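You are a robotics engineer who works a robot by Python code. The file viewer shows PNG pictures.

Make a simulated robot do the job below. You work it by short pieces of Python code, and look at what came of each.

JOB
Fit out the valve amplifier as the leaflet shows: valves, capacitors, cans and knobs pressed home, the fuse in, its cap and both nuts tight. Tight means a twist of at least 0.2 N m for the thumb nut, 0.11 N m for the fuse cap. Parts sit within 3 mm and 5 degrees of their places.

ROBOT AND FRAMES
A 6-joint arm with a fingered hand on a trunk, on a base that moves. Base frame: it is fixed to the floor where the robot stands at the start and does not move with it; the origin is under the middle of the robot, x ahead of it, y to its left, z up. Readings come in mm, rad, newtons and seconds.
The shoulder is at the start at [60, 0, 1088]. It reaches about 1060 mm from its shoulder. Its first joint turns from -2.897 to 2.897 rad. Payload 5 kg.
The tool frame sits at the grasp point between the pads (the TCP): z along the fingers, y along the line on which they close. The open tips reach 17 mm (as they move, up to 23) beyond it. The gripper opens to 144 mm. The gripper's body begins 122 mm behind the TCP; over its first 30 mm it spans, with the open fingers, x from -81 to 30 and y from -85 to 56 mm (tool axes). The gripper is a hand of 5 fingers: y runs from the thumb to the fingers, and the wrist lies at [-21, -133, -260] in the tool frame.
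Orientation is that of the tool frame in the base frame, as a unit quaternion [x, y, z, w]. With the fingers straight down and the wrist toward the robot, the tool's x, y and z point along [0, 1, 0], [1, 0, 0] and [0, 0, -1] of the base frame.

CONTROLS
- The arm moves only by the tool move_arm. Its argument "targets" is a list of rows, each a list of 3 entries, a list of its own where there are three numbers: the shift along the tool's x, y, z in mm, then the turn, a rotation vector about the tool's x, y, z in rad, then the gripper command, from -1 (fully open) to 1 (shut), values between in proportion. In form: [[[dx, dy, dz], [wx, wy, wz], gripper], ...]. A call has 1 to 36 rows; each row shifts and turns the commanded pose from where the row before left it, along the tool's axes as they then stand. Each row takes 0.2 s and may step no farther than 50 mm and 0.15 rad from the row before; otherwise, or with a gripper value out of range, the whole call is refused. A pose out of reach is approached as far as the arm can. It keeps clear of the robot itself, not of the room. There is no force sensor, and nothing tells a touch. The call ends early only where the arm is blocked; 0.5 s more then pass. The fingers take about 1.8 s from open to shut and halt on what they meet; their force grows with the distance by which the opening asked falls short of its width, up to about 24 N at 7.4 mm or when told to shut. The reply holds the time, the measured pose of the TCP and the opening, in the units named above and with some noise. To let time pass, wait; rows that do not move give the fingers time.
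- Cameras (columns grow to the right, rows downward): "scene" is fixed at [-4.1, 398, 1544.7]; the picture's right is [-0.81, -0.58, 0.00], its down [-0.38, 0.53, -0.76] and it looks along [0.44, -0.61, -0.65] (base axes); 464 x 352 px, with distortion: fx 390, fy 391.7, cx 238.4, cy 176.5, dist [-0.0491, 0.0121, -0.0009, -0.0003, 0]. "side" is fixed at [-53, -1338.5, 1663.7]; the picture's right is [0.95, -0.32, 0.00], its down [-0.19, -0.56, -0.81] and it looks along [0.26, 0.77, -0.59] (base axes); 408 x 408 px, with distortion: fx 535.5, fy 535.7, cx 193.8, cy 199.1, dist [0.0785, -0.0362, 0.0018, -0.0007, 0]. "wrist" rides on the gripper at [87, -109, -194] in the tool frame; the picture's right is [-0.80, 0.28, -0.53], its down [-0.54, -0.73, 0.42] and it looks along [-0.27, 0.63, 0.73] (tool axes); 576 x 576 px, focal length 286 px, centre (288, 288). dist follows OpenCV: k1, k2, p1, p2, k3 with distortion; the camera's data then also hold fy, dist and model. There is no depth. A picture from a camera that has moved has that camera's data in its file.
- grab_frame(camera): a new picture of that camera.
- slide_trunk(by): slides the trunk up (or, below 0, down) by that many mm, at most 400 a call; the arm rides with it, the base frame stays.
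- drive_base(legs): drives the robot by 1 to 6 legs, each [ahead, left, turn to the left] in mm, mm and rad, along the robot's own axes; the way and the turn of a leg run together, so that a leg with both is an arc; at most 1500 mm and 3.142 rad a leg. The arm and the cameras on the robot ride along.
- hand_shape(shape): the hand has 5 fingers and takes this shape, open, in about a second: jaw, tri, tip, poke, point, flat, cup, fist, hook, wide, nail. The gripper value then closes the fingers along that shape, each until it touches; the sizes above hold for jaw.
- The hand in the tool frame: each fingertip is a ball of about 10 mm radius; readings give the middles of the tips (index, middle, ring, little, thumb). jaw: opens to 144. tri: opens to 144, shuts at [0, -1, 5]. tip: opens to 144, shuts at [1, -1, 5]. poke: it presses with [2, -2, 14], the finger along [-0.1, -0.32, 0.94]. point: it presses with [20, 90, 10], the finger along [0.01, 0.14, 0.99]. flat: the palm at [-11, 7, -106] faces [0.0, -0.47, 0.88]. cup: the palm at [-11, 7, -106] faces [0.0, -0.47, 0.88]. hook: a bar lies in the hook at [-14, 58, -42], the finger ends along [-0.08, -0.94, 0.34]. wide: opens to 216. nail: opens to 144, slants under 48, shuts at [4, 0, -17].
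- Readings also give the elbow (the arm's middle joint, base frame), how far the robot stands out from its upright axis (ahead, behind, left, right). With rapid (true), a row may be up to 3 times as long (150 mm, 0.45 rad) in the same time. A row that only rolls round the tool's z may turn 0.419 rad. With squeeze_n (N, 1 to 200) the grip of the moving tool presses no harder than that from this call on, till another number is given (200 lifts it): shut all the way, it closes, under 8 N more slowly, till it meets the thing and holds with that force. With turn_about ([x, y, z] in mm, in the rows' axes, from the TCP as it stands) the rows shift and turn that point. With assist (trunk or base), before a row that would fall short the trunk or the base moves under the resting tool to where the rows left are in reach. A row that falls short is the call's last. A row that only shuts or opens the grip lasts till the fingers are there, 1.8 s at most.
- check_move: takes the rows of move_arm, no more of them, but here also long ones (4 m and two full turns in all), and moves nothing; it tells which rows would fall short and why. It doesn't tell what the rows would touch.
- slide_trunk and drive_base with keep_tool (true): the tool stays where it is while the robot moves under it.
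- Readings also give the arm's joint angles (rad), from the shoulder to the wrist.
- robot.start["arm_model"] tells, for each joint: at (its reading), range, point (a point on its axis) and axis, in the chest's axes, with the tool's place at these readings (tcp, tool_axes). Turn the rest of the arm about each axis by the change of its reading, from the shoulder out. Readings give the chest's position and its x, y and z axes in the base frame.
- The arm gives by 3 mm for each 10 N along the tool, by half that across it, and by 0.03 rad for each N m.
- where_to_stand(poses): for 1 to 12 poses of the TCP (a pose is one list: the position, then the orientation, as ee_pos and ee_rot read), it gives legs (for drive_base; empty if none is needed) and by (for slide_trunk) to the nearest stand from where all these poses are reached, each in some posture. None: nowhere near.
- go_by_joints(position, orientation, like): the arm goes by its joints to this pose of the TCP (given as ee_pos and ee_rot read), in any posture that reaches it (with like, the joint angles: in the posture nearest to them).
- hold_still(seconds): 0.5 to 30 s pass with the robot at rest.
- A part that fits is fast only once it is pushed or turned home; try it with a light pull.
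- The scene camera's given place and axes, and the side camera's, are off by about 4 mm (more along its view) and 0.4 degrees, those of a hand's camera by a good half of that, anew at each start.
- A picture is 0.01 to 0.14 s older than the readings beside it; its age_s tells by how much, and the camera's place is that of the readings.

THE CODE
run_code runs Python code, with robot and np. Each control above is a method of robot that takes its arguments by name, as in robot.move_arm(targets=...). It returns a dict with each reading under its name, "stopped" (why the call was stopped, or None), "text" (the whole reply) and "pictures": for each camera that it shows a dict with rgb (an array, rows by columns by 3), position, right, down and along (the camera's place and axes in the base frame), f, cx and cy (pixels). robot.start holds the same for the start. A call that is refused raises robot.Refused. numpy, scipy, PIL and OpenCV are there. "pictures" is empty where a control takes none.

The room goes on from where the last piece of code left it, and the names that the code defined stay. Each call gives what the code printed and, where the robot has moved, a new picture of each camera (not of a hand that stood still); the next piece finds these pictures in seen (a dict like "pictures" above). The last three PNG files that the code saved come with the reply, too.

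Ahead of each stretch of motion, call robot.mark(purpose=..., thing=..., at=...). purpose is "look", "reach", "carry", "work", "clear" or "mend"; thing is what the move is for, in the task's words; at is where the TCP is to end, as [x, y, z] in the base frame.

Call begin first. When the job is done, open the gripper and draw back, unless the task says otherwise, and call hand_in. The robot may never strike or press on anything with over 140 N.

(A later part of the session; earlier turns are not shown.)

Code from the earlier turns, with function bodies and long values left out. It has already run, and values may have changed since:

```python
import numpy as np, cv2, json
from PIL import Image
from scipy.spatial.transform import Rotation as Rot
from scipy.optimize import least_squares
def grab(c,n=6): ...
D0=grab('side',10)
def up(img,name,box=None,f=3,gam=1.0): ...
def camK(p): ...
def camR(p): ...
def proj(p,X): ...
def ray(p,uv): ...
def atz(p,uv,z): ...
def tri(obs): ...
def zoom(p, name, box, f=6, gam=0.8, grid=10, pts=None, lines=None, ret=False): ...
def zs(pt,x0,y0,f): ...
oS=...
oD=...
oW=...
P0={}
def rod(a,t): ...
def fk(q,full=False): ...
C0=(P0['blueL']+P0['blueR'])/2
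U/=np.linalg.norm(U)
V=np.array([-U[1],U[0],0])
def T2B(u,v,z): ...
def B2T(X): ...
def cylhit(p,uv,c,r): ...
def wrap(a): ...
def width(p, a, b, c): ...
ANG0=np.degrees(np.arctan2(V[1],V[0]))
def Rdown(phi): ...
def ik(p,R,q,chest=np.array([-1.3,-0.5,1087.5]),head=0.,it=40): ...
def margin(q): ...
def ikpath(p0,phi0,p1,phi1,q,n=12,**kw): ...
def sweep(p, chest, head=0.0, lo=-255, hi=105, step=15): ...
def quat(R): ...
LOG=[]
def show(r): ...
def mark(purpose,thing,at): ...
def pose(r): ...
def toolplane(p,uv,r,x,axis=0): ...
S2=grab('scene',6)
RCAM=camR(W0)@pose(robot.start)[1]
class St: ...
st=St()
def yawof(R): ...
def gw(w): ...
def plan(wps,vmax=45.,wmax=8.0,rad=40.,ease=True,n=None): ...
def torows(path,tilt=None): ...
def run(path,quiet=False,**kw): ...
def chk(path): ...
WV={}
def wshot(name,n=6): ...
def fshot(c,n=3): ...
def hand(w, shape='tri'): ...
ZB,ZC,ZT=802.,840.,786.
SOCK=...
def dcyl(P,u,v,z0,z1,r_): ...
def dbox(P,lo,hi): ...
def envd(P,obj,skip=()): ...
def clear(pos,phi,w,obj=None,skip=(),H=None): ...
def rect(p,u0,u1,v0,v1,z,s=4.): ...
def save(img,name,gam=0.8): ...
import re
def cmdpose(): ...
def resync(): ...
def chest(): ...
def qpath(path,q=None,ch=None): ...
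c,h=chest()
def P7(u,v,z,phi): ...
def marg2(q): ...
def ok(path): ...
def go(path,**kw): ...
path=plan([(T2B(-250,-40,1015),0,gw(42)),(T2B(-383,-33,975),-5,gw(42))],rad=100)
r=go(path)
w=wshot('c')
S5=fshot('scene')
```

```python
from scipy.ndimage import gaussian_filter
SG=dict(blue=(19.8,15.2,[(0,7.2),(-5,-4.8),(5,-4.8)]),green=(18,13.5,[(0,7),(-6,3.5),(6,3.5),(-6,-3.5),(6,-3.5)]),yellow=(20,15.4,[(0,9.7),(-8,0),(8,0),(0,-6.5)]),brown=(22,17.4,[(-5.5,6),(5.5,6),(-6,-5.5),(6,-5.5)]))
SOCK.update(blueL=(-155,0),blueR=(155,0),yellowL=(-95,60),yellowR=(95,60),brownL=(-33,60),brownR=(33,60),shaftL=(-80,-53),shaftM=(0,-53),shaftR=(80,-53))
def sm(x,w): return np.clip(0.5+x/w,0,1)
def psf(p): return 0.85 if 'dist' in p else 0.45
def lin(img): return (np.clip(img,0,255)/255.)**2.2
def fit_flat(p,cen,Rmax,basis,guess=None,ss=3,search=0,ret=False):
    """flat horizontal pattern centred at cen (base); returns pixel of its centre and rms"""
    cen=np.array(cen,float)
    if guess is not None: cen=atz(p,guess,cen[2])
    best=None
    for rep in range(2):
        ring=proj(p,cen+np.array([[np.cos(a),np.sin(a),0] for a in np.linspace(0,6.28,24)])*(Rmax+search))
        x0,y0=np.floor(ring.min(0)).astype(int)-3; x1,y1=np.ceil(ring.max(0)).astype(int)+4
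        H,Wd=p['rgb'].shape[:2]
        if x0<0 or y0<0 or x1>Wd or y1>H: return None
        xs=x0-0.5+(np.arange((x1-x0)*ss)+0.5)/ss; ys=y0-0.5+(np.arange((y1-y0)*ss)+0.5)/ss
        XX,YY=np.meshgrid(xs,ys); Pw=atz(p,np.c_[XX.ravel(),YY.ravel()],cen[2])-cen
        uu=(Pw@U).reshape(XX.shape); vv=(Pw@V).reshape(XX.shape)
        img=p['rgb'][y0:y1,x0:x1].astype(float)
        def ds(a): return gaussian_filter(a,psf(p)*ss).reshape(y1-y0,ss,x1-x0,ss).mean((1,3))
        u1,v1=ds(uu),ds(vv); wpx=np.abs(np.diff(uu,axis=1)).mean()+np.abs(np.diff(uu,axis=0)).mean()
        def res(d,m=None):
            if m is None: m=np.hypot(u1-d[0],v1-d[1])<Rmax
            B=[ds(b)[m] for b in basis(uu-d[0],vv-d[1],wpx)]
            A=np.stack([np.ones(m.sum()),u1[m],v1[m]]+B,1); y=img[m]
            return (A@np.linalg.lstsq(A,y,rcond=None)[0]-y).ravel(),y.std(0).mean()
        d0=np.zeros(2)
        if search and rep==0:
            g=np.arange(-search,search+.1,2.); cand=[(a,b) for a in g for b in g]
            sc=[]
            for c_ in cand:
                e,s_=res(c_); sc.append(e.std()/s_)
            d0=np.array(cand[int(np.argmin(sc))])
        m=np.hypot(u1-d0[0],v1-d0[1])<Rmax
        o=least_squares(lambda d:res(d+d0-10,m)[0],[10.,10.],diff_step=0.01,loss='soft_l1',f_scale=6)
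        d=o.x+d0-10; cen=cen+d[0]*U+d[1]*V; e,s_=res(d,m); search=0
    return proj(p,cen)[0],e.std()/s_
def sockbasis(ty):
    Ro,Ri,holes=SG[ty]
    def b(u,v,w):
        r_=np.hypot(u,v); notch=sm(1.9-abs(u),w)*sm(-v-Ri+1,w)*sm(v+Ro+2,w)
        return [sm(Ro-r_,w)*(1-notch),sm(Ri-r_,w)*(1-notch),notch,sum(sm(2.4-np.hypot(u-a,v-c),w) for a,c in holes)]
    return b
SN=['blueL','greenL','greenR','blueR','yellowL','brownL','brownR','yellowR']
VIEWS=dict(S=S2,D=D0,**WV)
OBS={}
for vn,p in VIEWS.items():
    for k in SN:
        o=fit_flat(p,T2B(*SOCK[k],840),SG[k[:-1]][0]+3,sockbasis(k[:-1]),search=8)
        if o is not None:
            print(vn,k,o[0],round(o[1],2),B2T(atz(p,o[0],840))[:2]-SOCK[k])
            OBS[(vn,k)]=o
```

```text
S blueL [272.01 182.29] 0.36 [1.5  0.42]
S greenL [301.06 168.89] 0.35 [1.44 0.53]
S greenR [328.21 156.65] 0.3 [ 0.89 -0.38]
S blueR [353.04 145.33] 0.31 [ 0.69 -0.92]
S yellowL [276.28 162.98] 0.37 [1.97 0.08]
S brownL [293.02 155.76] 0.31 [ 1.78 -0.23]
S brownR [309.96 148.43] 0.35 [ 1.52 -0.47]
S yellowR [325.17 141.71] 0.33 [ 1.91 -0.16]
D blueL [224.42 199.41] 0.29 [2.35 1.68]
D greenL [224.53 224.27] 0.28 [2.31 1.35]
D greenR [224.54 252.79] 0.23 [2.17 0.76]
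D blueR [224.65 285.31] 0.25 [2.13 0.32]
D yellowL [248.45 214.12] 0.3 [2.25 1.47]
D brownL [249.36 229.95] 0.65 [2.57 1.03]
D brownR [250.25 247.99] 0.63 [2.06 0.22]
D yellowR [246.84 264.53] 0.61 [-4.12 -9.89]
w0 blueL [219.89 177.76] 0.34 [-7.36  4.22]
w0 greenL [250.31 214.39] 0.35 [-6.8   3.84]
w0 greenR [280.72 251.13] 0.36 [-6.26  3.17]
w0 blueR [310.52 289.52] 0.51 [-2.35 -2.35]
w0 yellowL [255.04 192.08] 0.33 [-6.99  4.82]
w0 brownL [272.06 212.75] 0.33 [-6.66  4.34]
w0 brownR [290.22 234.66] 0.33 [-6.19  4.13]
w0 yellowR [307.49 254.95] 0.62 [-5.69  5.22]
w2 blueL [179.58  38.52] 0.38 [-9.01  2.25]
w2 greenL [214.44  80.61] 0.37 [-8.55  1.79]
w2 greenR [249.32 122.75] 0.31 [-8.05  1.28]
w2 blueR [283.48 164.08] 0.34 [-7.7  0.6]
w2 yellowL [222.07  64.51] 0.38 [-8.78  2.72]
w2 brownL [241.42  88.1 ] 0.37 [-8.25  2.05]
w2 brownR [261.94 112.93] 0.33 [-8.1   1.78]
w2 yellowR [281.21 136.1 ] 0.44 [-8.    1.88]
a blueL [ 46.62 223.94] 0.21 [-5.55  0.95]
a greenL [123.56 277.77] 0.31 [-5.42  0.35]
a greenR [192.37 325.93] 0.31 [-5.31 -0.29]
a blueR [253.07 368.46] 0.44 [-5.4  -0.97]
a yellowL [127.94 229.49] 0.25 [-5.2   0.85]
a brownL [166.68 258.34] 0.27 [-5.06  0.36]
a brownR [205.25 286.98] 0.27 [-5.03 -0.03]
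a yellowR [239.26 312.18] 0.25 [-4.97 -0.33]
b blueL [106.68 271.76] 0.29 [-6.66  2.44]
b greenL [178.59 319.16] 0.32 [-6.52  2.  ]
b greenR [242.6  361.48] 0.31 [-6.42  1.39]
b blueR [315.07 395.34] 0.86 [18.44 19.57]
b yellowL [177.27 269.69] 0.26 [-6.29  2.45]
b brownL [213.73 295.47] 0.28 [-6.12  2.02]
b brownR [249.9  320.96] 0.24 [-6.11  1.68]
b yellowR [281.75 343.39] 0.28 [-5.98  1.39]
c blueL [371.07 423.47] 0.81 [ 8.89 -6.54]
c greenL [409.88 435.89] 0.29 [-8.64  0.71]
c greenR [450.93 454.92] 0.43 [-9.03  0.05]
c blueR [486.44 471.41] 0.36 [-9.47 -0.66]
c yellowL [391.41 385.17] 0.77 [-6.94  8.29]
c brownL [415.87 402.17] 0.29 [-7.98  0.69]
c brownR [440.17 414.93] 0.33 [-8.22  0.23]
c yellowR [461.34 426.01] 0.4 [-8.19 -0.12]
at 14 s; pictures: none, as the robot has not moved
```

```python
for k in [('D','yellowR'),('D','brownL'),('D','brownR'),('w0','blueR'),('w0','yellowR'),('w2','yellowR'),('a','blueR'),('b','blueR'),('c','blueL'),('c','yellowL'),('c','greenR')]: OBS.pop(k,None)
OB={k:(v[0],0.1) for k,v in OBS.items()}
def discbasis(*Rs):
    return lambda u,v,w:[sm(R_-np.hypot(u,v),w) for R_ in Rs]
def addflat(name,cen,Rmax,Rs,guesses,sig=0.15):
    for vn,g in guesses.items():
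        o=fit_flat(VIEWS[vn],cen,Rmax,discbasis(*Rs),guess=g)
        if o is None: continue
        print(name,vn,o[0],round(o[1],2),o[0]-g); OB[(vn,name)]=(o[0],sig)
def z3(pt,x0,y0,f): return zs(pt,x0,y0,f)
addflat('blue2',P0['blue2'],14.0,[12.4],dict(S=zs((954,440),110,180,8),w0=zs((775,684),0,0,7),c=zs((824,972),0,200,3.8),D=zs((192,992),160,10,7)),0.2)
addflat('blue1',P0['blue1'],14.0,[12.4],dict(S=zs((615,607),110,180,8),w0=zs((503,358),0,0,7),c=zs((386,829),0,200,3.8),D=zs((207,861),160,10,7)),0.2)
addflat('nutL',P0['nutL'],9,[2.6],dict(S=oS['nutL'],D=oD['nutL'],w0=oW['nutL'],c=zs((1159,1160),0,200,3.8),w2=np.array([96.5,36.5])),0.2)
addflat('nutR',P0['nutR'],9,[2.6],dict(S=np.array([383.,157.5]),D=zs((254,1150),140,140,6),w2=np.array([277.5,229.]),a=np.array([264.,464.]),b=zs((1187,1365),0,130,3.8)),0.2)
addflat('phL',P0['phL'],9,[3.6],dict(S=oS['phL'],D=oD['phL'],w0=oW['phL'],b=zs((52,961),0,130,3.8),c=np.array([339.,528.])),0.15)
addflat('phR',P0['phR'],9,[3.6],dict(D=oD['phR'],w0=oW['phR'],a=np.array([180.,469.])),0.15)
for name,d in dict(postLt=dict(S=oS['postLt'],D=oD['postLt'],w0=oW['postLt'],a=zs((322,353),0,0,3.2),b=zs((647,162),0,130,3.8)),
   bdFR=dict(S=oS['bdFR'],D=oD['bdFR'],w0=oW['bdFR'],c=zs((1061,1183),0,200,3.8)),bdBR=dict(S=oS['bdBR'],w0=oW['bdBR'],b=zs((169,438),0,130,3.8)),
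   bdBL=dict(S=zs((38,690),110,180,8),c=zs((110,281),0,200,3.8)),postRt=dict(S=oS['postRt'],D=oD['postRt']),
   holder=dict(S=oS['holder'],D=oD['holder'],w0=oW['holder'],a=zs((519,948),0,0,3.2),b=zs((824,781),0,130,3.8)),
   cFL=dict(S=oS['cFL'],D=oD['cFL'],w0=oW['cFL'],b=zs((118,680),0,130,3.8))).items():
    for vn,uv in d.items(): OB[(vn,name)]=(uv,0.5)
RAW={vn:(np.array(p['position'],float),camR(p)) for vn,p in VIEWS.items()}
CAL={}
def corr(vn,x,raw=None):
    pos,R=RAW[vn] if raw is None else raw
    if vn in('S','D'):
        d=x[vn]; return pos+d[:3],R@Rot.from_rotvec(np.radians(d[3:])).as_matrix().T
    d=x['he']; e=x.get('v_'+vn,np.zeros(6))
    Rt=R.T@RCAM   # tool axes in base
    tcp=pos-Rt@np.array([88.76,-106.7,-194.2])
    Re=Rot.from_rotvec(np.radians(e[3:])).as_matrix(); Rt=Re@Rt; tcp=tcp+e[:3]
    return tcp+Rt@(np.array([88.76,-106.7,-194.2])+d[:3]),(RCAM@Rot.from_rotvec(np.radians(d[3:6])).as_matrix().T)@Rt.T
def camof(vn,x):
    pos,R=corr(vn,x); p=VIEWS[vn]; q={k:p[k] for k in p if k in('f','fy','cx','cy','dist','rgb','r')}
    if vn not in('S','D'): q['f']=285.5*(1+x['he'][6])
    q.update(position=pos,right=R[0],down=R[1],along=R[2]); return q
C00,U0,V0=C0.copy(),U.copy(),V.copy(); A00=ANG0
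def chframe(x):
    a=np.radians(A00+x['ch'][3]); Vn=np.array([np.cos(a),np.sin(a),0]); Un=np.array([Vn[1],-Vn[0],0]); return C00+x['ch'][:3],Un,Vn
def sockuv(k,x):
    L=x['lay']; s_=1 if k[-1]=='R' else -1
    return dict(blue=(s_*(155+L[0]),0),green=(s_*(52+L[1]),0),yellow=(s_*(95+L[2]),60+L[4]),brown=(s_*(33+L[3]),60+L[4]))[k[:-1]]
def BA(verbose=True):
    x=dict(S=np.zeros(6),D=np.zeros(6),he=np.zeros(7),ch=np.zeros(4),lay=np.zeros(5))
    sig=dict(S=[5,5,5,.4,.4,.4],D=[5,5,5,.4,.4,.4],he=[2.5,2.5,2.5,.3,.3,.3,0.001],ch=[50,50,50,5],lay=[1]*5)
    for vn in VIEWS:
        if vn not in('S','D') and any(k[0]==vn for k in OB): x['v_'+vn]=np.zeros(6); sig['v_'+vn]=[.4,.4,.4,.07,.07,.07]
    pts=sorted({k[1] for k in OB if k[1] not in SN})
    for n in pts:
        ob=[(VIEWS[k[0]],OB[k][0]) for k in OB if k[1]==n]
        if len(ob)>1: x['p_'+n]=tri(ob)[0]
    keys=list(x); idx=np.cumsum([0]+[len(x[k]) for k in keys])
    un=lambda z:{k:z[idx[i]:idx[i+1]] for i,k in enumerate(keys)}
    def res(z,rep=False):
        x=un(z); c,Un,Vn=chframe(x); out=[]
        for vn in VIEWS:
            ks=[k for k in OB if k[0]==vn and (k[1] in SN or 'p_'+k[1] in x)]
            if not ks: continue
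            X=[(c+sockuv(k[1],x)[0]*Un+sockuv(k[1],x)[1]*Vn) if k[1] in SN else x['p_'+k[1]] for k in ks]
            e=proj(camof(vn,x),X)-np.array([OB[k][0] for k in ks])
            if rep: print(vn,' '.join('%s(%.2f,%.2f)'%(k[1],*ee) for k,ee in zip(ks,e)))
            out.append((e/np.array([OB[k][1] for k in ks])[:,None]).ravel())
        out+=[x[k]/np.array(sig[k]) for k in sig]
        return np.concatenate(out)
    o=least_squares(res,np.concatenate([x[k] for k in keys]),loss='soft_l1',f_scale=2,x_scale='jac')
    x=un(o.x); sd=un(np.sqrt(np.diag(np.linalg.inv(o.jac.T@o.jac))))
    if verbose:
        if verbose>1: res(o.x,True)
        for k in keys: print(k,np.round(x[k],3 if k=='he' else 2),'+-',sd[k])
    return x
X=BA(2)
```

```text
blue2 S [228.95 234.86] 0.67 [-0.3  -0.14]
blue2 w0 [110.82  97.36] 0.69 [ 0.11 -0.35]
blue2 c [216.94 455.4 ] 0.88 [ 0.1  -0.39]
blue2 D [187.69 151.85] 0.25 [0.26 0.14]
blue1 S [186.56 255.88] 0.6 [-0.32  0.01]
blue1 w0 [72.08 50.69] 0.81 [ 0.22 -0.45]
blue1 c [101.9  417.68] 0.84 [ 0.32 -0.48]
blue1 D [189.38 133.1 ] 0.39 [-0.19  0.1 ]
nutL S [284.49 228.89] 0.61 [-0.01  0.14]
nutL D [178.55 199.94] 0.49 [ 0.05 -0.06]
nutL w0 [151.47 187.13] 0.42 [0.14 0.13]
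nutL c [304.68 505.23] 0.7 [-0.32 -0.03]
nutL w2 [95.72 37.33] 0.7 [-0.78  0.83]
nutR S [382.97 157.94] 0.38 [-0.03  0.44]
nutR D [182.23 331.4 ] 0.42 [-0.1  -0.27]
nutR w2 [277.74 228.23] 0.43 [ 0.24 -0.77]
nutR a [264.64 463.75] 0.68 [ 0.64 -0.25]
nutR b [312.35 489.11] 0.67 [-0.02 -0.1 ]
phL S [305.83 222.83] 0.29 [-0.04  0.08]
phL D [171.77 212.51] 0.55 [-0.23  0.01]
phL w0 [164.99 212.12] 0.35 [-0.01  0.29]
phL c [338.86 528.37] 0.3 [-0.14  0.37]
phR D [161.31 293.56] 0.26 [-0.03  0.06]
phR w0 [259.88 325.54] 0.4 [-0.12  0.04]
phR a [180.32 469.23] 0.31 [0.32 0.23]
S blueL(-0.00,-0.08) greenL(0.01,0.06) greenR(-0.04,-0.07) blueR(-0.06,-0.10) yellowL(0.00,-0.00) brownL(-0.02,-0.02) brownR(-0.01,-0.03) yellowR(-0.01,0.10) blue2(0.01,0.10) blue1(0.02,0.00) nutL(0.17,0.26) nutR(8.41,2.40) phL(-0.08,-0.09) postLt(-0.02,0.39) bdFR(0.03,-0.24) bdBR(-0.07,0.16) bdBL(-0.15,-0.08) postRt(-0.10,-0.10) holder(-0.37,0.10) cFL(1.45,-0.37)
D blueL(0.06,-0.03) greenL(-0.01,-0.03) greenR(0.02,-0.00) blueR(-0.02,-0.02) yellowL(0.02,0.07) blue2(-0.22,-0.31) blue1(0.09,-0.19) nutL(-0.16,0.30) nutR(-0.13,-0.14) phL(0.01,0.40) phR(0.07,-0.06) postLt(-0.25,0.11) bdFR(-0.16,-0.11) postRt(-0.08,0.06) holder(0.28,-0.12) cFL(0.02,0.52)
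w0 blueL(0.08,-0.12) greenL(-0.03,-0.05) greenR(-0.06,-0.02) yellowL(0.02,-0.01) brownL(0.05,0.03) brownR(-0.06,0.04) blue2(-0.00,0.12) blue1(-0.07,0.09) nutL(-0.06,0.23) phL(-0.03,-0.15) phR(-0.04,0.08) postLt(0.02,0.34) bdFR(-0.01,0.12) bdBR(0.13,-0.30) holder(0.31,-0.13) cFL(-0.04,0.95)
w2 blueL(-0.08,0.03) greenL(-0.05,0.04) greenR(-0.02,0.04) blueR(0.09,0.06) yellowL(-0.07,0.01) brownL(0.02,-0.05) brownR(0.05,-0.00) nutL(0.61,-2.23) nutR(0.02,0.05)
a blueL(0.04,0.02) greenL(-0.04,-0.01) greenR(-0.05,-0.02) yellowL(-0.02,0.03) brownL(0.02,-0.03) brownR(-0.00,-0.03) yellowR(0.00,0.03) nutR(0.06,-0.14) phR(0.01,0.00) postLt(-0.02,-0.26) holder(0.05,-0.18)
b blueL(0.03,-0.01) greenL(-0.05,0.05) greenR(-0.02,0.04) yellowL(-0.01,0.01) brownL(0.01,-0.04) brownR(0.02,-0.01) yellowR(0.02,0.03) nutR(0.05,-0.14) postLt(0.17,-0.04) bdBR(0.04,0.16) holder(-0.15,0.69) cFL(-0.33,-0.89)
c greenL(0.05,0.02) blueR(0.02,-0.05) brownL(0.03,0.03) brownR(0.01,0.00) yellowR(-0.05,-0.01) blue2(0.03,-0.08) blue1(0.01,-0.00) nutL(-0.12,-0.04) phL(0.01,0.06) bdFR(-0.10,-0.04) bdBL(0.01,0.08)
S [-1.62 10.19  8.04  0.31 -0.05  0.11] +- [2.93 2.49 3.27 0.11 0.15 0.09]
D [ 0.92  6.53  0.7  -0.05  0.01 -0.08] +- [2.44 1.88 2.99 0.1  0.14 0.08]
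he [ 0.4   1.63  1.67  0.23  0.01  0.05 -0.  ] +- [1.83 1.82 2.33 0.08 0.05 0.08 0.  ]
ch [ 3.46  5.77 -2.82 -0.36] +- [1.66 1.56 2.42 0.07]
lay [0.27 0.09 0.18 0.03 0.15] +- [0.2  0.08 0.13 0.07 0.1 ]
v_w0 [-0.16  0.28 -0.27  0.    0.06  0.03] +- [0.36 0.37 0.38 0.05 0.06 0.05]
v_w2 [-0.1  -0.46  0.1   0.07 -0.01 -0.09] +- [0.37 0.42 0.36 0.06 0.05 0.05]
v_a [ 1.    0.4  -0.08 -0.   -0.05  0.04] +- [0.42 0.32 0.29 0.06 0.07 0.04]
v_b [-0.51  0.04 -0.13  0.01  0.04 -0.  ] +- [0.35 0.29 0.29 0.06 0.06 0.05]
v_c [ 0.07 -0.38  0.36 -0.1   0.02  0.01] +- [0.38 0.42 0.38 0.06 0.06 0.04]
p_bdBL [555.68 133.81 792.48] +- [2.44 2.02 3.52]
p_bdBR [ 420.37 -210.96  793.46] +- [2.05 1.77 2.83]
p_bdFR [ 289.41 -160.48  794.66] +- [1.89 1.85 2.54]
p_blue1 [401.01  43.58 855.09] +- [1.94 1.9  2.47]
p_blue2 [360.73 -59.27 855.24] +- [1.87 1.83 2.44]
p_cFL [ 321.59 -240.72  836.78] +- [1.98 1.78 2.74]
p_holder [ 330.67 -434.76  856.94] +- [1.78 1.61 2.6 ]
p_nutL [ 288.22 -198.97  793.97] +- [1.83 1.76 2.45]
p_nutR [ 160.04 -634.11  795.13] +- [1.69 1.53 2.44]
p_phL [ 254.25 -248.92  795.12] +- [1.81 1.73 2.43]
p_phR [ 148.5  -519.7   795.18] +- [1.73 1.6  2.44]
p_postLt [ 440.04 -321.3   980.81] +- [1.83 1.64 2.5 ]
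p_postRt [ 335.3  -592.34  981.44] +- [1.81 1.97 2.61]
at 14 s; pictures: none, as the robot has not moved
```

```python
OB.pop(('S','nutR')); OB.pop(('w2','nutL'))
X=BA(0)
def apply():
    global C0,U,V,ANG0,ZC,CAM
    c,Un,Vn=chframe(X); old=ANG0
    C0=c; U=Un; V=Vn; ANG0=A00+X['ch'][3]; ZC=c[2]; st.phi+=old-ANG0
    CAM={vn:camof(vn,X) for vn in VIEWS}
    for k in SN: SOCK[k]=sockuv(k,X)
apply()
def cal(p,vn='w'):
    # calibrated copy of a fresh shot; vn: 'S','D' or 'w'
    q={k:p[k] for k in p if k in('f','fy','cx','cy','dist','rgb','r')}
    pos,R=corr(vn,X,(np.array(p['position'],float),camR(p)))
    q.update(position=pos,right=R[0],down=R[1],along=R[2]); return q
print(C0,ANG0,X['he'])
for k in X:
    if k.startswith('p_'): print(k,B2T(X[k]))
t,R=pose(CAM['c']['r']); tips=np.array(CAM['c']['r']['fingertips'])@R.T+t
def sph(p,c,r_,n=48):
    d=c-p['position']; D=np.linalg.norm(d); d/=D; a=np.cross(d,[0,0,1.]); a/=np.linalg.norm(a); b=np.cross(d,a)
    cc=c-d*r_*r_/D; rr=r_*np.sqrt(1-(r_/D)**2); th=np.linspace(0,2*np.pi,n)
    return proj(p,cc+rr*(np.cos(th)[:,None]*a+np.sin(th)[:,None]*b))
zoom(CAM['c'],'a.png',(190,280,330,420),9,gam=0.6,lines=[sph(CAM['c'],tips[i],10) for i in(0,1,4)])
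zoom(CAM['w0'],'b.png',(80,20,190,160),10,gam=0.7)
```

```text
[ 329.84 -434.54  837.46] -21.320459830150313 [ 0.57  1.28  1.41  0.23  0.    0.03 -0.  ]
p_bdBL [-611.26    2.84  793.53]
p_bdBR [-241.36    2.62  794.  ]
p_bdFR [-240.83 -137.59  795.23]
p_blue1 [-471.28 -107.99  855.81]
p_blue2 [-360.97 -108.03  855.83]
p_cFL [-177.77  -78.47  837.22]
p_holder [ -0.36   0.68 857.17]
p_nutL [-204.79 -124.61  795.15]
p_nutR [247.61 -85.83 795.24]
p_phL [-145.7  -138.14  795.63]
p_phR [ 145.07 -138.17  795.43]
p_postLt [-145.94   61.34  980.99]
p_postRt [144.65  62.56 981.42]
at 14 s; pictures: a.png, b.png
```

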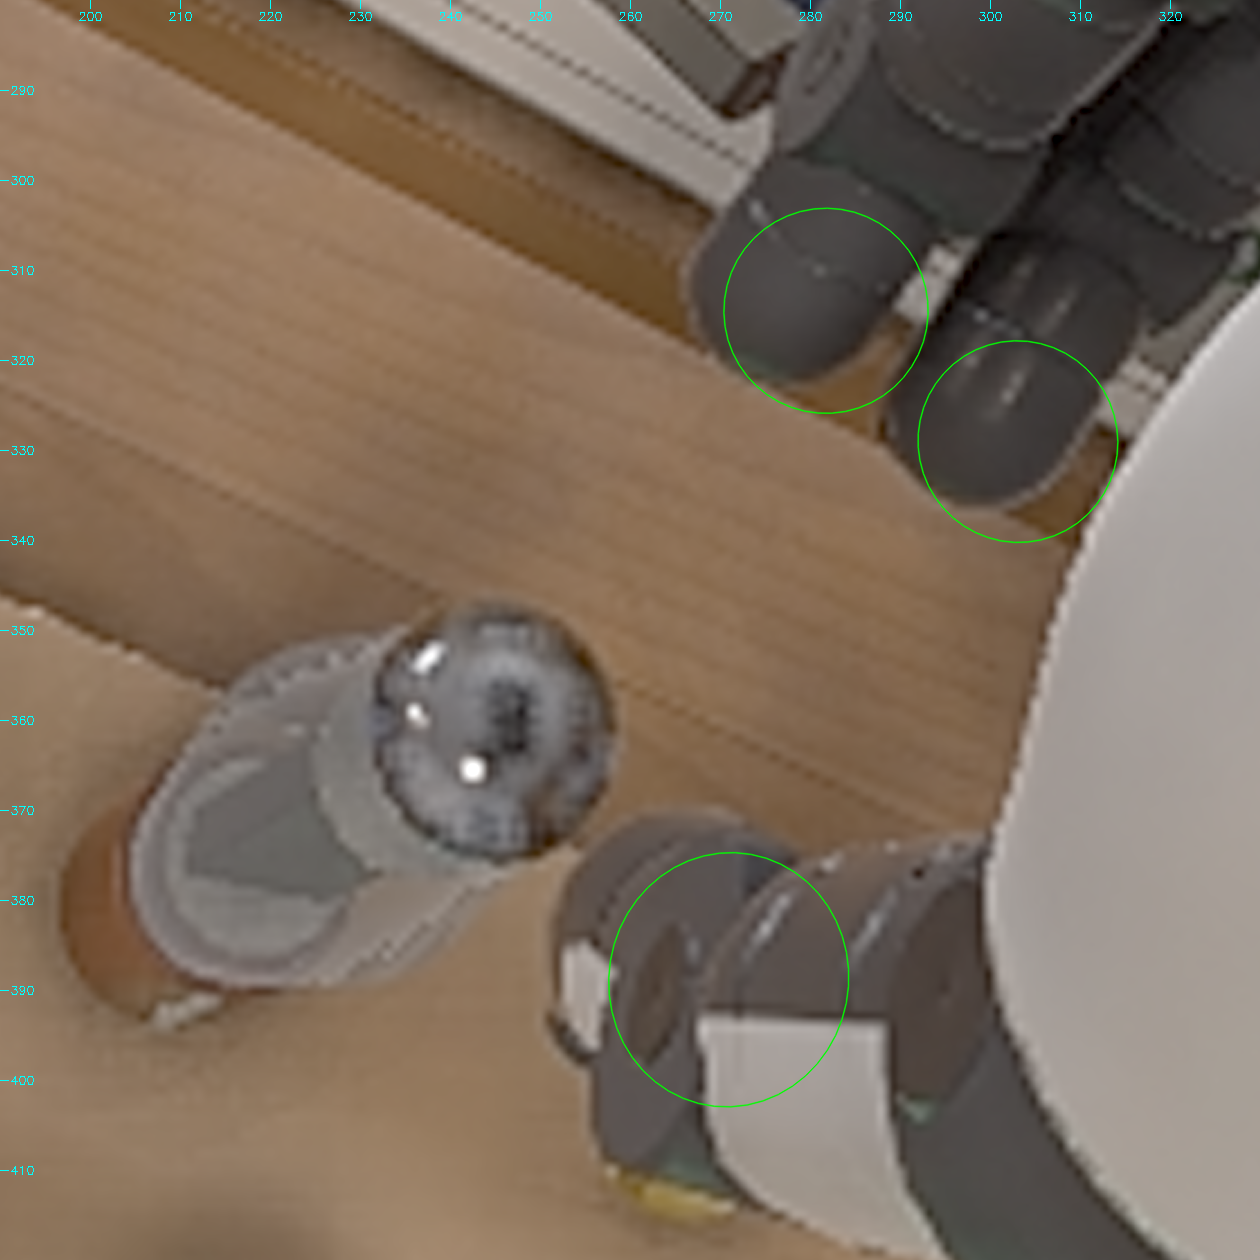

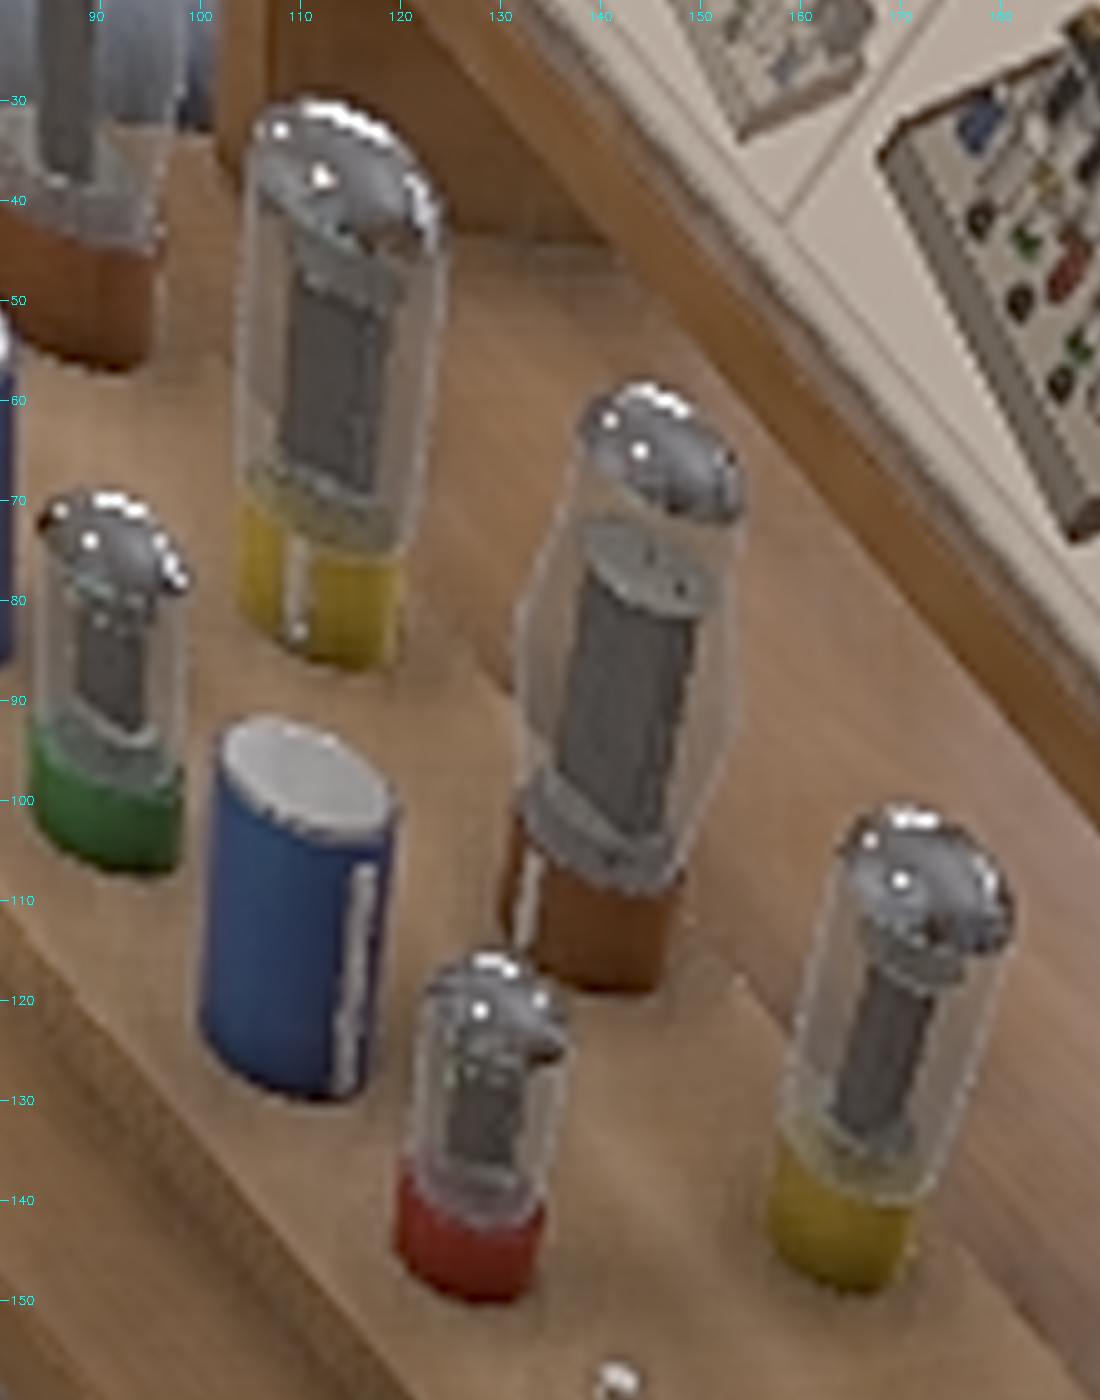

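```python
for vn,p in WV.items():
    rr=p['r']; t,R=pose(rr); Rt=camR(p).T@RCAM
    print(vn,Rt.T@(p['position']-t),np.degrees(Rot.from_matrix(R@Rt.T).as_rotvec()),rr['robot x, y, heading'],rr['chest position'])
    q=np.array(rr['joint angles']); pf,Rf=fk(q); Rc=np.array(rr['chest axes']).T
    print('   fk',Rc@pf+rr['chest position']-t,np.degrees(Rot.from_matrix(Rc@Rf@R.T).as_rotvec()))
print(RCAM)
for rr in LOG[-1:]:
    print(rr['pictures'].keys() if 'pictures' in rr else None)
```

```text
w0 [  88.77 -106.67 -194.22] [ 0. -0. -0.] [-3.3, -3.6, 0.002] [-1.3, -0.5, 1087.5]
   fk [1.18 3.05 0.19] [-0.06 -0.06 -0.1 ]
w2 [  87.56 -108.75 -194.42] [-0.14 -0.21 -0.12] [-109.3, -195.0, -0.005] [-111.1, -195.3, 962.7]
   fk [-0.58  1.02  0.62] [ 0.01  0.01 -0.03]
a [  86.2  -109.68 -193.76] [-0.23 -0.09 -0.  ] [-109.3, -195.0, -0.005] [-110.4, -195.3, 962.5]
   fk [-0.25  0.25 -0.39] [ 0.01 -0.05 -0.01]
b [  88.76 -108.04 -194.2 ] [-0.12 -0.25  0.07] [-109.3, -195.0, -0.005] [-110.4, -195.1, 962.5]
   fk [0.57 1.37 0.05] [-0.09  0.2  -0.02]
c [  88.54 -108.91 -192.8 ] [-0.2   0.03  0.03] [-170.0, -188.9, -0.002] [-171.2, -189.8, 961.7]
   fk [-0.   -0.35 -2.71] [-0.06  0.06  0.01]
[[-0.8   0.28 -0.54]
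 [-0.54 -0.72  0.42]
 [-0.27  0.63  0.73]]
dict_keys([])
at 14 s; pictures: none, as the robot has not moved
```

```python
print('cmd',st.p)
for i in range(3):
    rr=robot.hold_still(seconds=0.5); p=robot.grab_frame(camera='wrist')['pictures']['wrist']
    Rt=camR(p).T@RCAM
    print(rr['ee_pos'],rr['ee_rot'],p['position'],np.array(p['along'])*1000,p['position']-Rt@[87,-109,-194],rr['joint angles'],rr['chest position'],rr['fingertips'][0])
    a=cv2.cvtColor(p['rgb'],cv2.COLOR_RGB2GRAY).astype(np.float32)[0:256,0:256]; b=cv2.cvtColor(WV['c']['rgb'],cv2.COLOR_RGB2GRAY)[0:256,0:256]
    print('   shift',cv2.phaseCorrelate(a.copy(),b.copy(),cv2.createHanningWindow((256,256),cv2.CV_32F)))
print(WV['c']['position'],WV['c']['along']*1000,WV['c']['r']['ee_pos'])
```

```text
cmd [432.83 -71.19 975.  ]
[434.0, -71.2, 976.0] [0.848, 0.529, -0.001, 0.001] [ 375.2   56.1 1168.8] [ 446.1 -517.8 -729.9] [434.71 -69.84 974.68] [-0.367, 0.002, 0.0, 1.862, -0.881, 1.049, 0.826] [-171.2, -189.8, 961.7] [12.0, 31.5, 5.4]
   shift ((0.036012533315002315, -0.0035427260930589455), 0.991053419536911)
[434.0, -71.2, 976.0] [0.848, 0.529, -0.001, 0.001] [ 375.2   56.1 1168.8] [ 446.1 -517.8 -729.9] [434.71 -69.85 974.68] [-0.367, 0.002, 0.0, 1.861, -0.881, 1.049, 0.826] [-171.2, -189.8, 961.7] [12.0, 31.5, 5.4]
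   shift ((0.01177322117580104, -0.05609268934645684), 0.9902600400382653)
[434.0, -71.2, 976.0] [0.848, 0.529, -0.001, 0.001] [ 375.2   56.1 1168.8] [ 446.1 -517.8 -729.9] [434.71 -69.85 974.68] [-0.367, 0.002, 0.0, 1.862, -0.881, 1.049, 0.826] [-171.2, -189.8, 961.7] [12.0, 31.5, 5.4]
   shift ((-0.00848508317130836, -0.018142427558814234), 0.9957880677247886)
[ 375.1   56.1 1168.8] [ 446.3 -517.9 -729.8] [433.9, -71.2, 975.9]
at 15 s; pictures: scene, wrist, side
```

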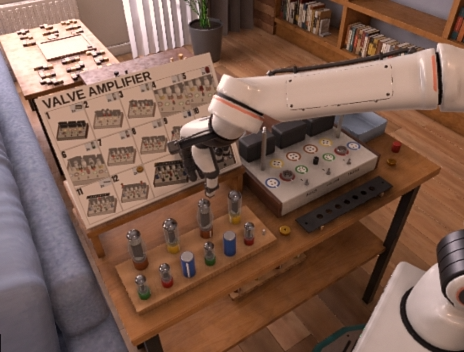

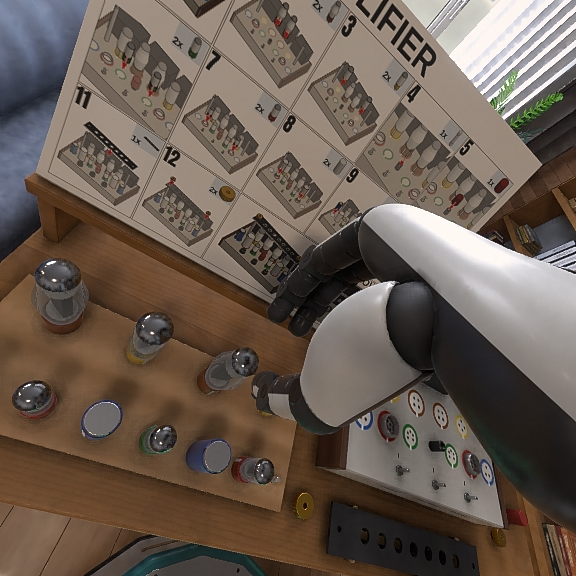

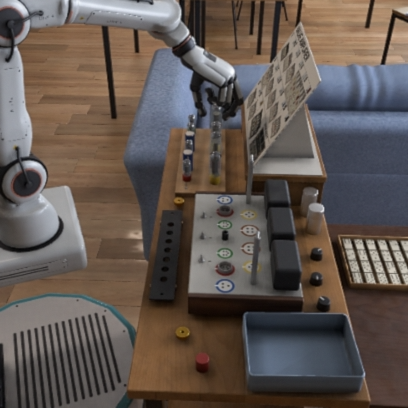

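```python
from scipy.ndimage import map_coordinates
TCAM=np.array([87.,-109,-194])
RCAM=Rot.from_matrix([camR(p)@pose(p['r'])[1] for p in WV.values()]).mean().as_matrix()
def toolprior(p):
    t1,R1=pose(p['r']); R2=camR(p).T@RCAM; R=Rot.from_matrix([R1,R2]).mean().as_matrix()
    return (t1+np.array(p['position'])-R@TCAM)/2,R
TP={vn:toolprior(p) for vn,p in WV.items()}
def handcam(tcp,Rt,he):
    return tcp+Rt@(TCAM+he[:3]),(RCAM@Rot.from_rotvec(np.radians(he[3:6])).as_matrix().T)@Rt.T
def toolof(vn,x):
    tcp,Rt=TP[vn]; e=x.get('v_'+vn,np.zeros(6))
    return tcp+e[:3],Rot.from_rotvec(np.radians(e[3:])).as_matrix()@Rt
def corr(vn,x,raw=None):
    if vn in('S','D'):
        pos,R=RAW[vn]; d=x[vn]; return pos+d[:3],R@Rot.from_rotvec(np.radians(d[3:])).as_matrix().T
    return handcam(*toolof(vn,x),x['he'])
TIPOBS=[([12.1,31.5,5.5],[277,311]),([-12.5,31.0,5.4],[299.5,325])]
def BA(verbose=True,x0=None):
    x=dict(S=np.zeros(6),D=np.zeros(6),he=np.zeros(7),ch=np.zeros(4),lay=np.zeros(5))
    sig=dict(S=[5,5,5,.4,.4,.4],D=[5,5,5,.4,.4,.4],he=[2.,2.,2.,.3,.3,.3,0.001],ch=[50,50,50,5],lay=[.15]*5)
    for vn in VIEWS:
        if vn not in('S','D') and any(k[0]==vn for k in OB): x['v_'+vn]=np.zeros(6); sig['v_'+vn]=[.5,.5,.5,.08,.08,.08]
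    pts=sorted({k[1] for k in OB if k[1] not in SN})
    for n in pts:
        ob=[(VIEWS[k[0]],OB[k][0]) for k in OB if k[1]==n]
        if len(ob)>1: x['p_'+n]=tri(ob)[0]
    if x0 is not None:
        for k in x:
            if k in x0: x[k]=x0[k].copy()
    keys=list(x); idx=np.cumsum([0]+[len(x[k]) for k in keys])
    un=lambda z:{k:z[idx[i]:idx[i+1]] for i,k in enumerate(keys)}
    def res(z,rep=False):
        x=un(z); c,Un,Vn=chframe(x); out=[]
        for vn in VIEWS:
            ks=[k for k in OB if k[0]==vn and (k[1] in SN or 'p_'+k[1] in x)]
            if not ks: continue
            Xs=[(c+sockuv(k[1],x)[0]*Un+sockuv(k[1],x)[1]*Vn) if k[1] in SN else x['p_'+k[1]] for k in ks]
            e=proj(camof(vn,x),Xs)-np.array([OB[k][0] for k in ks])
            if rep: print(vn,' '.join('%s(%.2f,%.2f)'%(k[1],*ee) for k,ee in zip(ks,e)))
            out.append((e/np.array([OB[k][1] for k in ks])[:,None]).ravel())
        pos,R=handcam(np.zeros(3),np.eye(3),x['he'])
        e=proj(dict(position=pos,right=R[0],down=R[1],along=R[2],f=285.5,cx=287.5,cy=287.5),[a for a,b in TIPOBS])-[b for a,b in TIPOBS]
        if rep: print('tips',e.ravel())
        out.append(e.ravel()/1.3)
        out+=[x[k]/np.array(sig[k]) for k in sig]
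        return np.concatenate(out)
    o=least_squares(res,np.concatenate([x[k] for k in keys]),loss='soft_l1',f_scale=2,x_scale='jac',max_nfev=30)
    x=un(o.x); sd=un(np.sqrt(np.diag(np.linalg.inv(o.jac.T@o.jac))))
    if verbose:
        if verbose>1: res(o.x,True)
        for k in keys:
            if verbose>1 or not k.startswith('p_'): print(k,np.round(x[k],3 if k=='he' else 2),'+-',sd[k])
    return x
X=BA(1); apply(); print(C0,ANG0)
for k in X:
    if k.startswith('p_'): print(k,B2T(X[k]))

# ---- edge fitter for bodies of revolution
def axes_of(tilt):
    R=Rot.from_rotvec([np.radians(tilt[0]),np.radians(tilt[1]),0]).as_matrix(); return R
def rim(p,b,R,z,r_,side,n=28,trim=0.0):
    """circle at height z; side 'near','far' or 'all'"""
    o=R.T@(p['position']-b); a0=np.arctan2(o[1],o[0]); d=np.hypot(o[0],o[1]); h=np.arccos(min(r_/d,1.))
    if side=='near': th=a0+np.linspace(-h+trim,h-trim,n)
    elif side=='far': th=a0+np.pi+np.linspace(-(np.pi-h)+trim,np.pi-h-trim,n)
    else: th=a0+np.linspace(0,2*np.pi,2*n)
    return b+np.c_[r_*np.cos(th),r_*np.sin(th),np.full(len(th),z)]@R.T
def sil(p,b,R,z0,r0,z1,r1,s_,n=12):
    o=R.T@(p['position']-b); a0=np.arctan2(o[1],o[0]); d=np.hypot(o[0],o[1])
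    k=(r1-r0)/(z1-z0); h=np.arccos(np.clip((r0+k*(o[2]-z0))/d,-1,1)); th=a0+s_*h
    t=np.linspace(0,1,n); rr=r0+(r1-r0)*t
    return b+np.c_[rr*np.cos(th),rr*np.sin(th),z0+(z1-z0)*t]@R.T
def dome(p,b,R,z,r_,h,n=28):
    # silhouette of the upper half ellipsoid
    o=R.T@(p['position']-b)-[0,0,z]; Sc=np.array([r_,r_,h]); o=o/Sc; D=np.linalg.norm(o); d=o/D
    a=np.cross([0,0,1.],d); a/=np.linalg.norm(a); c=np.cross(d,a); th=np.linspace(0,np.pi,n)
    q=d/D+np.sqrt(1-1/D**2)*(np.cos(th)[:,None]*a+np.sin(th)[:,None]*c)
    return b+(q*Sc+[0,0,z])@R.T
def contours(p,ty,b,R,sh):
    if 'dz' in sh:
        return dict(bot=rim(p,b,R,0,sh['r'],'near'),sl=sil(p,b,R,1,sh['r'],sh['h']-1,sh['r'],1,8),sr=sil(p,b,R,1,sh['r'],sh['h']-1,sh['r'],-1,8),
            top=rim(p,b,R,sh['h'],sh['rg'],'near',trim=0.3),drim=rim(p,b,R,sh['dz'],sh['dr'],'near'),dome=dome(p,b,R,sh['dz'],sh['dr'],sh['dh']))
    C=dict(bot=rim(p,b,R,0,sh['r'],'near'),sl=sil(p,b,R,1,sh['r'],sh['h']-1,sh.get('rt',sh['r']),1,20),sr=sil(p,b,R,1,sh['r'],sh['h']-1,sh.get('rt',sh['r']),-1,20),far=rim(p,b,R,sh['h'],sh.get('rt',sh['r']),'far'))
    if 'rd' in sh: C['disc']=rim(p,b,R,sh['h'],sh['rd'],'near')
    return C
def feat(p):
    if 'feat' not in p:
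        im=np.clip(p['rgb'].astype(np.float32),0,200)+8
        L=np.log(im); m=L.mean(2,keepdims=True)
        F=np.concatenate([(L-m)*2.0,m*1.0],2); p['feat']=gaussian_filter(F,(0.5,0.5,0))
    return p['feat']
def edges(p,uv,rng):
    tg=np.gradient(uv,axis=0); tg/=np.linalg.norm(tg,axis=1,keepdims=True)+1e-9; nm=np.c_[tg[:,1],-tg[:,0]]
    s_=np.arange(-rng-0.5,rng+0.51,0.25); F=feat(p); prof=0
    for o in(-0.7,0,0.7):
        P=uv[:,None]+s_[None,:,None]*nm[:,None]+o*tg[:,None]
        prof=prof+np.stack([map_coordinates(F[...,c],[P[...,1],P[...,0]],order=1,mode='nearest') for c in range(4)],-1)/3
    g=np.linalg.norm(prof[:,4:]-prof[:,:-4],axis=2); s2=s_[2:-2]
    i=np.argmax(g*np.exp(-0.5*(s2/(1.2*rng))**2),1); good=(i>0)&(i<len(s2)-1)
    w=np.clip(g-0.7*g[np.arange(len(i)),i][:,None],0,None)*(np.abs(s2[None]-s2[i][:,None])<=1.0)
    off=(w*s2).sum(1)/(w.sum(1)+1e-9); gm=g[np.arange(len(i)),i]
    return uv+off[:,None]*nm,nm,np.where(good,np.clip(gm/0.15,0,1),0)
def efit(model,x,prior,rngs=(3,2,1.5,1.2),sig=0.5):
    """model(x)-> list of (cam,pts3d[,mask]); prior(x)-> residuals"""
    x=np.array(x,float)
    for rg in rngs:
        E=[]
        for it in model(x):
            p,P=it[:2]; uv=proj(p,P); e,nm,w=edges(p,uv,rg)
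            H,Wd=p['rgb'].shape[:2]; w=w*(uv[:,0]>2)*(uv[:,1]>2)*(uv[:,0]<Wd-3)*(uv[:,1]<H-3)
            if 'mask' in p: w=w*(map_coordinates(p['mask'],[uv[:,1],uv[:,0]],order=0,mode='nearest')==0)
            w=w*min(1,np.linalg.norm(np.diff(uv,axis=0),axis=1).mean()/1.5)**0.5
            if len(it)>2: w=w*it[2]
            E.append((e,nm,w))
        def res(x):
            return np.concatenate([((proj(it[0],it[1])-e)*nm).sum(1)*w/sig for it,(e,nm,w) in zip(model(x),E)]+[prior(x)])
        o=least_squares(res,x,loss='cauchy' if rg<2.5 else 'soft_l1',f_scale=1.0,max_nfev=12); x=o.x
    return x,np.sqrt(np.diag(np.linalg.pinv(o.jac.T@o.jac))),E
def overlay(items,name,f=8,pad=12,gam=0.7,extra=None,maxh=700):
    cams=[]
    for it in items:
        if not any(it[0] is c for c in cams): cams.append(it[0])
    ims=[]
    for p in cams:
        L=[proj(p,it[1]) for it in items if it[0] is p]; A=np.vstack(L)
        lo=np.floor(A.min(0))-pad; hi=np.ceil(A.max(0))+pad; ff=min(f*(2 if 'dist' in p else 1),maxh/(hi[1]-lo[1]),maxh/(hi[0]-lo[0]))
        ims.append(np.vstack([zoom(p,None,(*lo,*hi),ff,gam,grid=10,ret=True),zoom(p,None,(*lo,*hi),ff,gam,grid=0,lines=L,ret=True)]))
    H=max(i.shape[0] for i in ims)
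    Image.fromarray(np.hstack([np.pad(i,((0,H-i.shape[0]),(0,4),(0,0))) for i in ims])).save(name)
SH=dict(brown=dict(r=16.5,h=24,rg=16,dz=108,dr=14,dh=9),yellow=dict(r=14.5,h=22,rg=15.5,dz=88,dr=16.5,dh=10),green=dict(r=12.3,h=17,rg=12,dz=58,dr=11.5,dh=9),blue=dict(r=14.3,h=61,rd=12.6))
SH['red']=SH['green']
ZB=794.3
I3=np.eye(3)
POS=dict(brown1=(-555,-32),yellow1=(-471,-31),brown2=(-382,-31),yellow2=(-298,-31),green1=(-580,-108),red1=(-526,-108),blue1=(-471.3,-108),green2=(-416,-108),blue2=(-361,-108),red2=(-307,-108))
it=[(CAM[v],P) for v in('w0','c','S') for P in contours(CAM[v],'brown',T2B(*POS['brown2'],ZB),I3,SH['brown']).values()]
overlay(it,'a.png')
```

```text
S [-2.56  4.89  6.46  0.24  0.03  0.19] +- [2.52 1.6  2.8  0.1  0.14 0.09]
D [ 1.68  3.14 -0.08  0.01  0.04  0.04] +- [2.3  1.49 2.62 0.09 0.14 0.07]
he [-3.34  0.7   1.2   0.19 -0.   -0.06  0.  ] +- [0.95 1.08 1.43 0.08 0.05 0.07 0.  ]
ch [ 1.4   2.68 -1.78 -0.24] +- [0.99 0.95 1.42 0.07]
lay [ 0.04  0.01  0.03 -0.02  0.07] +- [0.11 0.06 0.08 0.06 0.08]
v_w0 [ 0.34  0.5  -0.12  0.01 -0.    0.02] +- [0.42 0.45 0.43 0.06 0.06 0.05]
v_w2 [-0.39 -0.47  0.1   0.02 -0.02 -0.02] +- [0.46 0.46 0.43 0.06 0.06 0.05]
v_a [ 0.57  0.2  -0.05  0.01 -0.04  0.02] +- [0.38 0.34 0.34 0.06 0.07 0.05]
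v_b [-0.36  0.34 -0.02  0.02  0.05 -0.02] +- [0.36 0.35 0.33 0.06 0.07 0.05]
v_c [-0.1  -0.77  0.04 -0.02  0.03  0.01] +- [0.44 0.5  0.4  0.06 0.07 0.05]
[ 327.85 -437.92  838.27] -21.230080213679074
p_bdBL [-610.33    2.77  794.62]
p_bdBR [-240.99    2.65  794.92]
p_bdFR [-240.45 -137.4   796.14]
p_blue1 [-470.61 -107.83  856.7 ]
p_blue2 [-360.44 -107.86  856.68]
p_cFL [-177.43  -78.38  838.05]
p_holder [ -0.37   0.65 857.95]
p_nutL [-204.46 -124.43  796.06]
p_nutR [247.16 -85.62 795.97]
p_phL [-145.46 -137.95  796.54]
p_phR [ 144.81 -137.92  796.19]
p_postLt [-145.69   61.13  981.57]
p_postRt [144.4   62.46 981.99]
at 15 s; pictures: a.png
```

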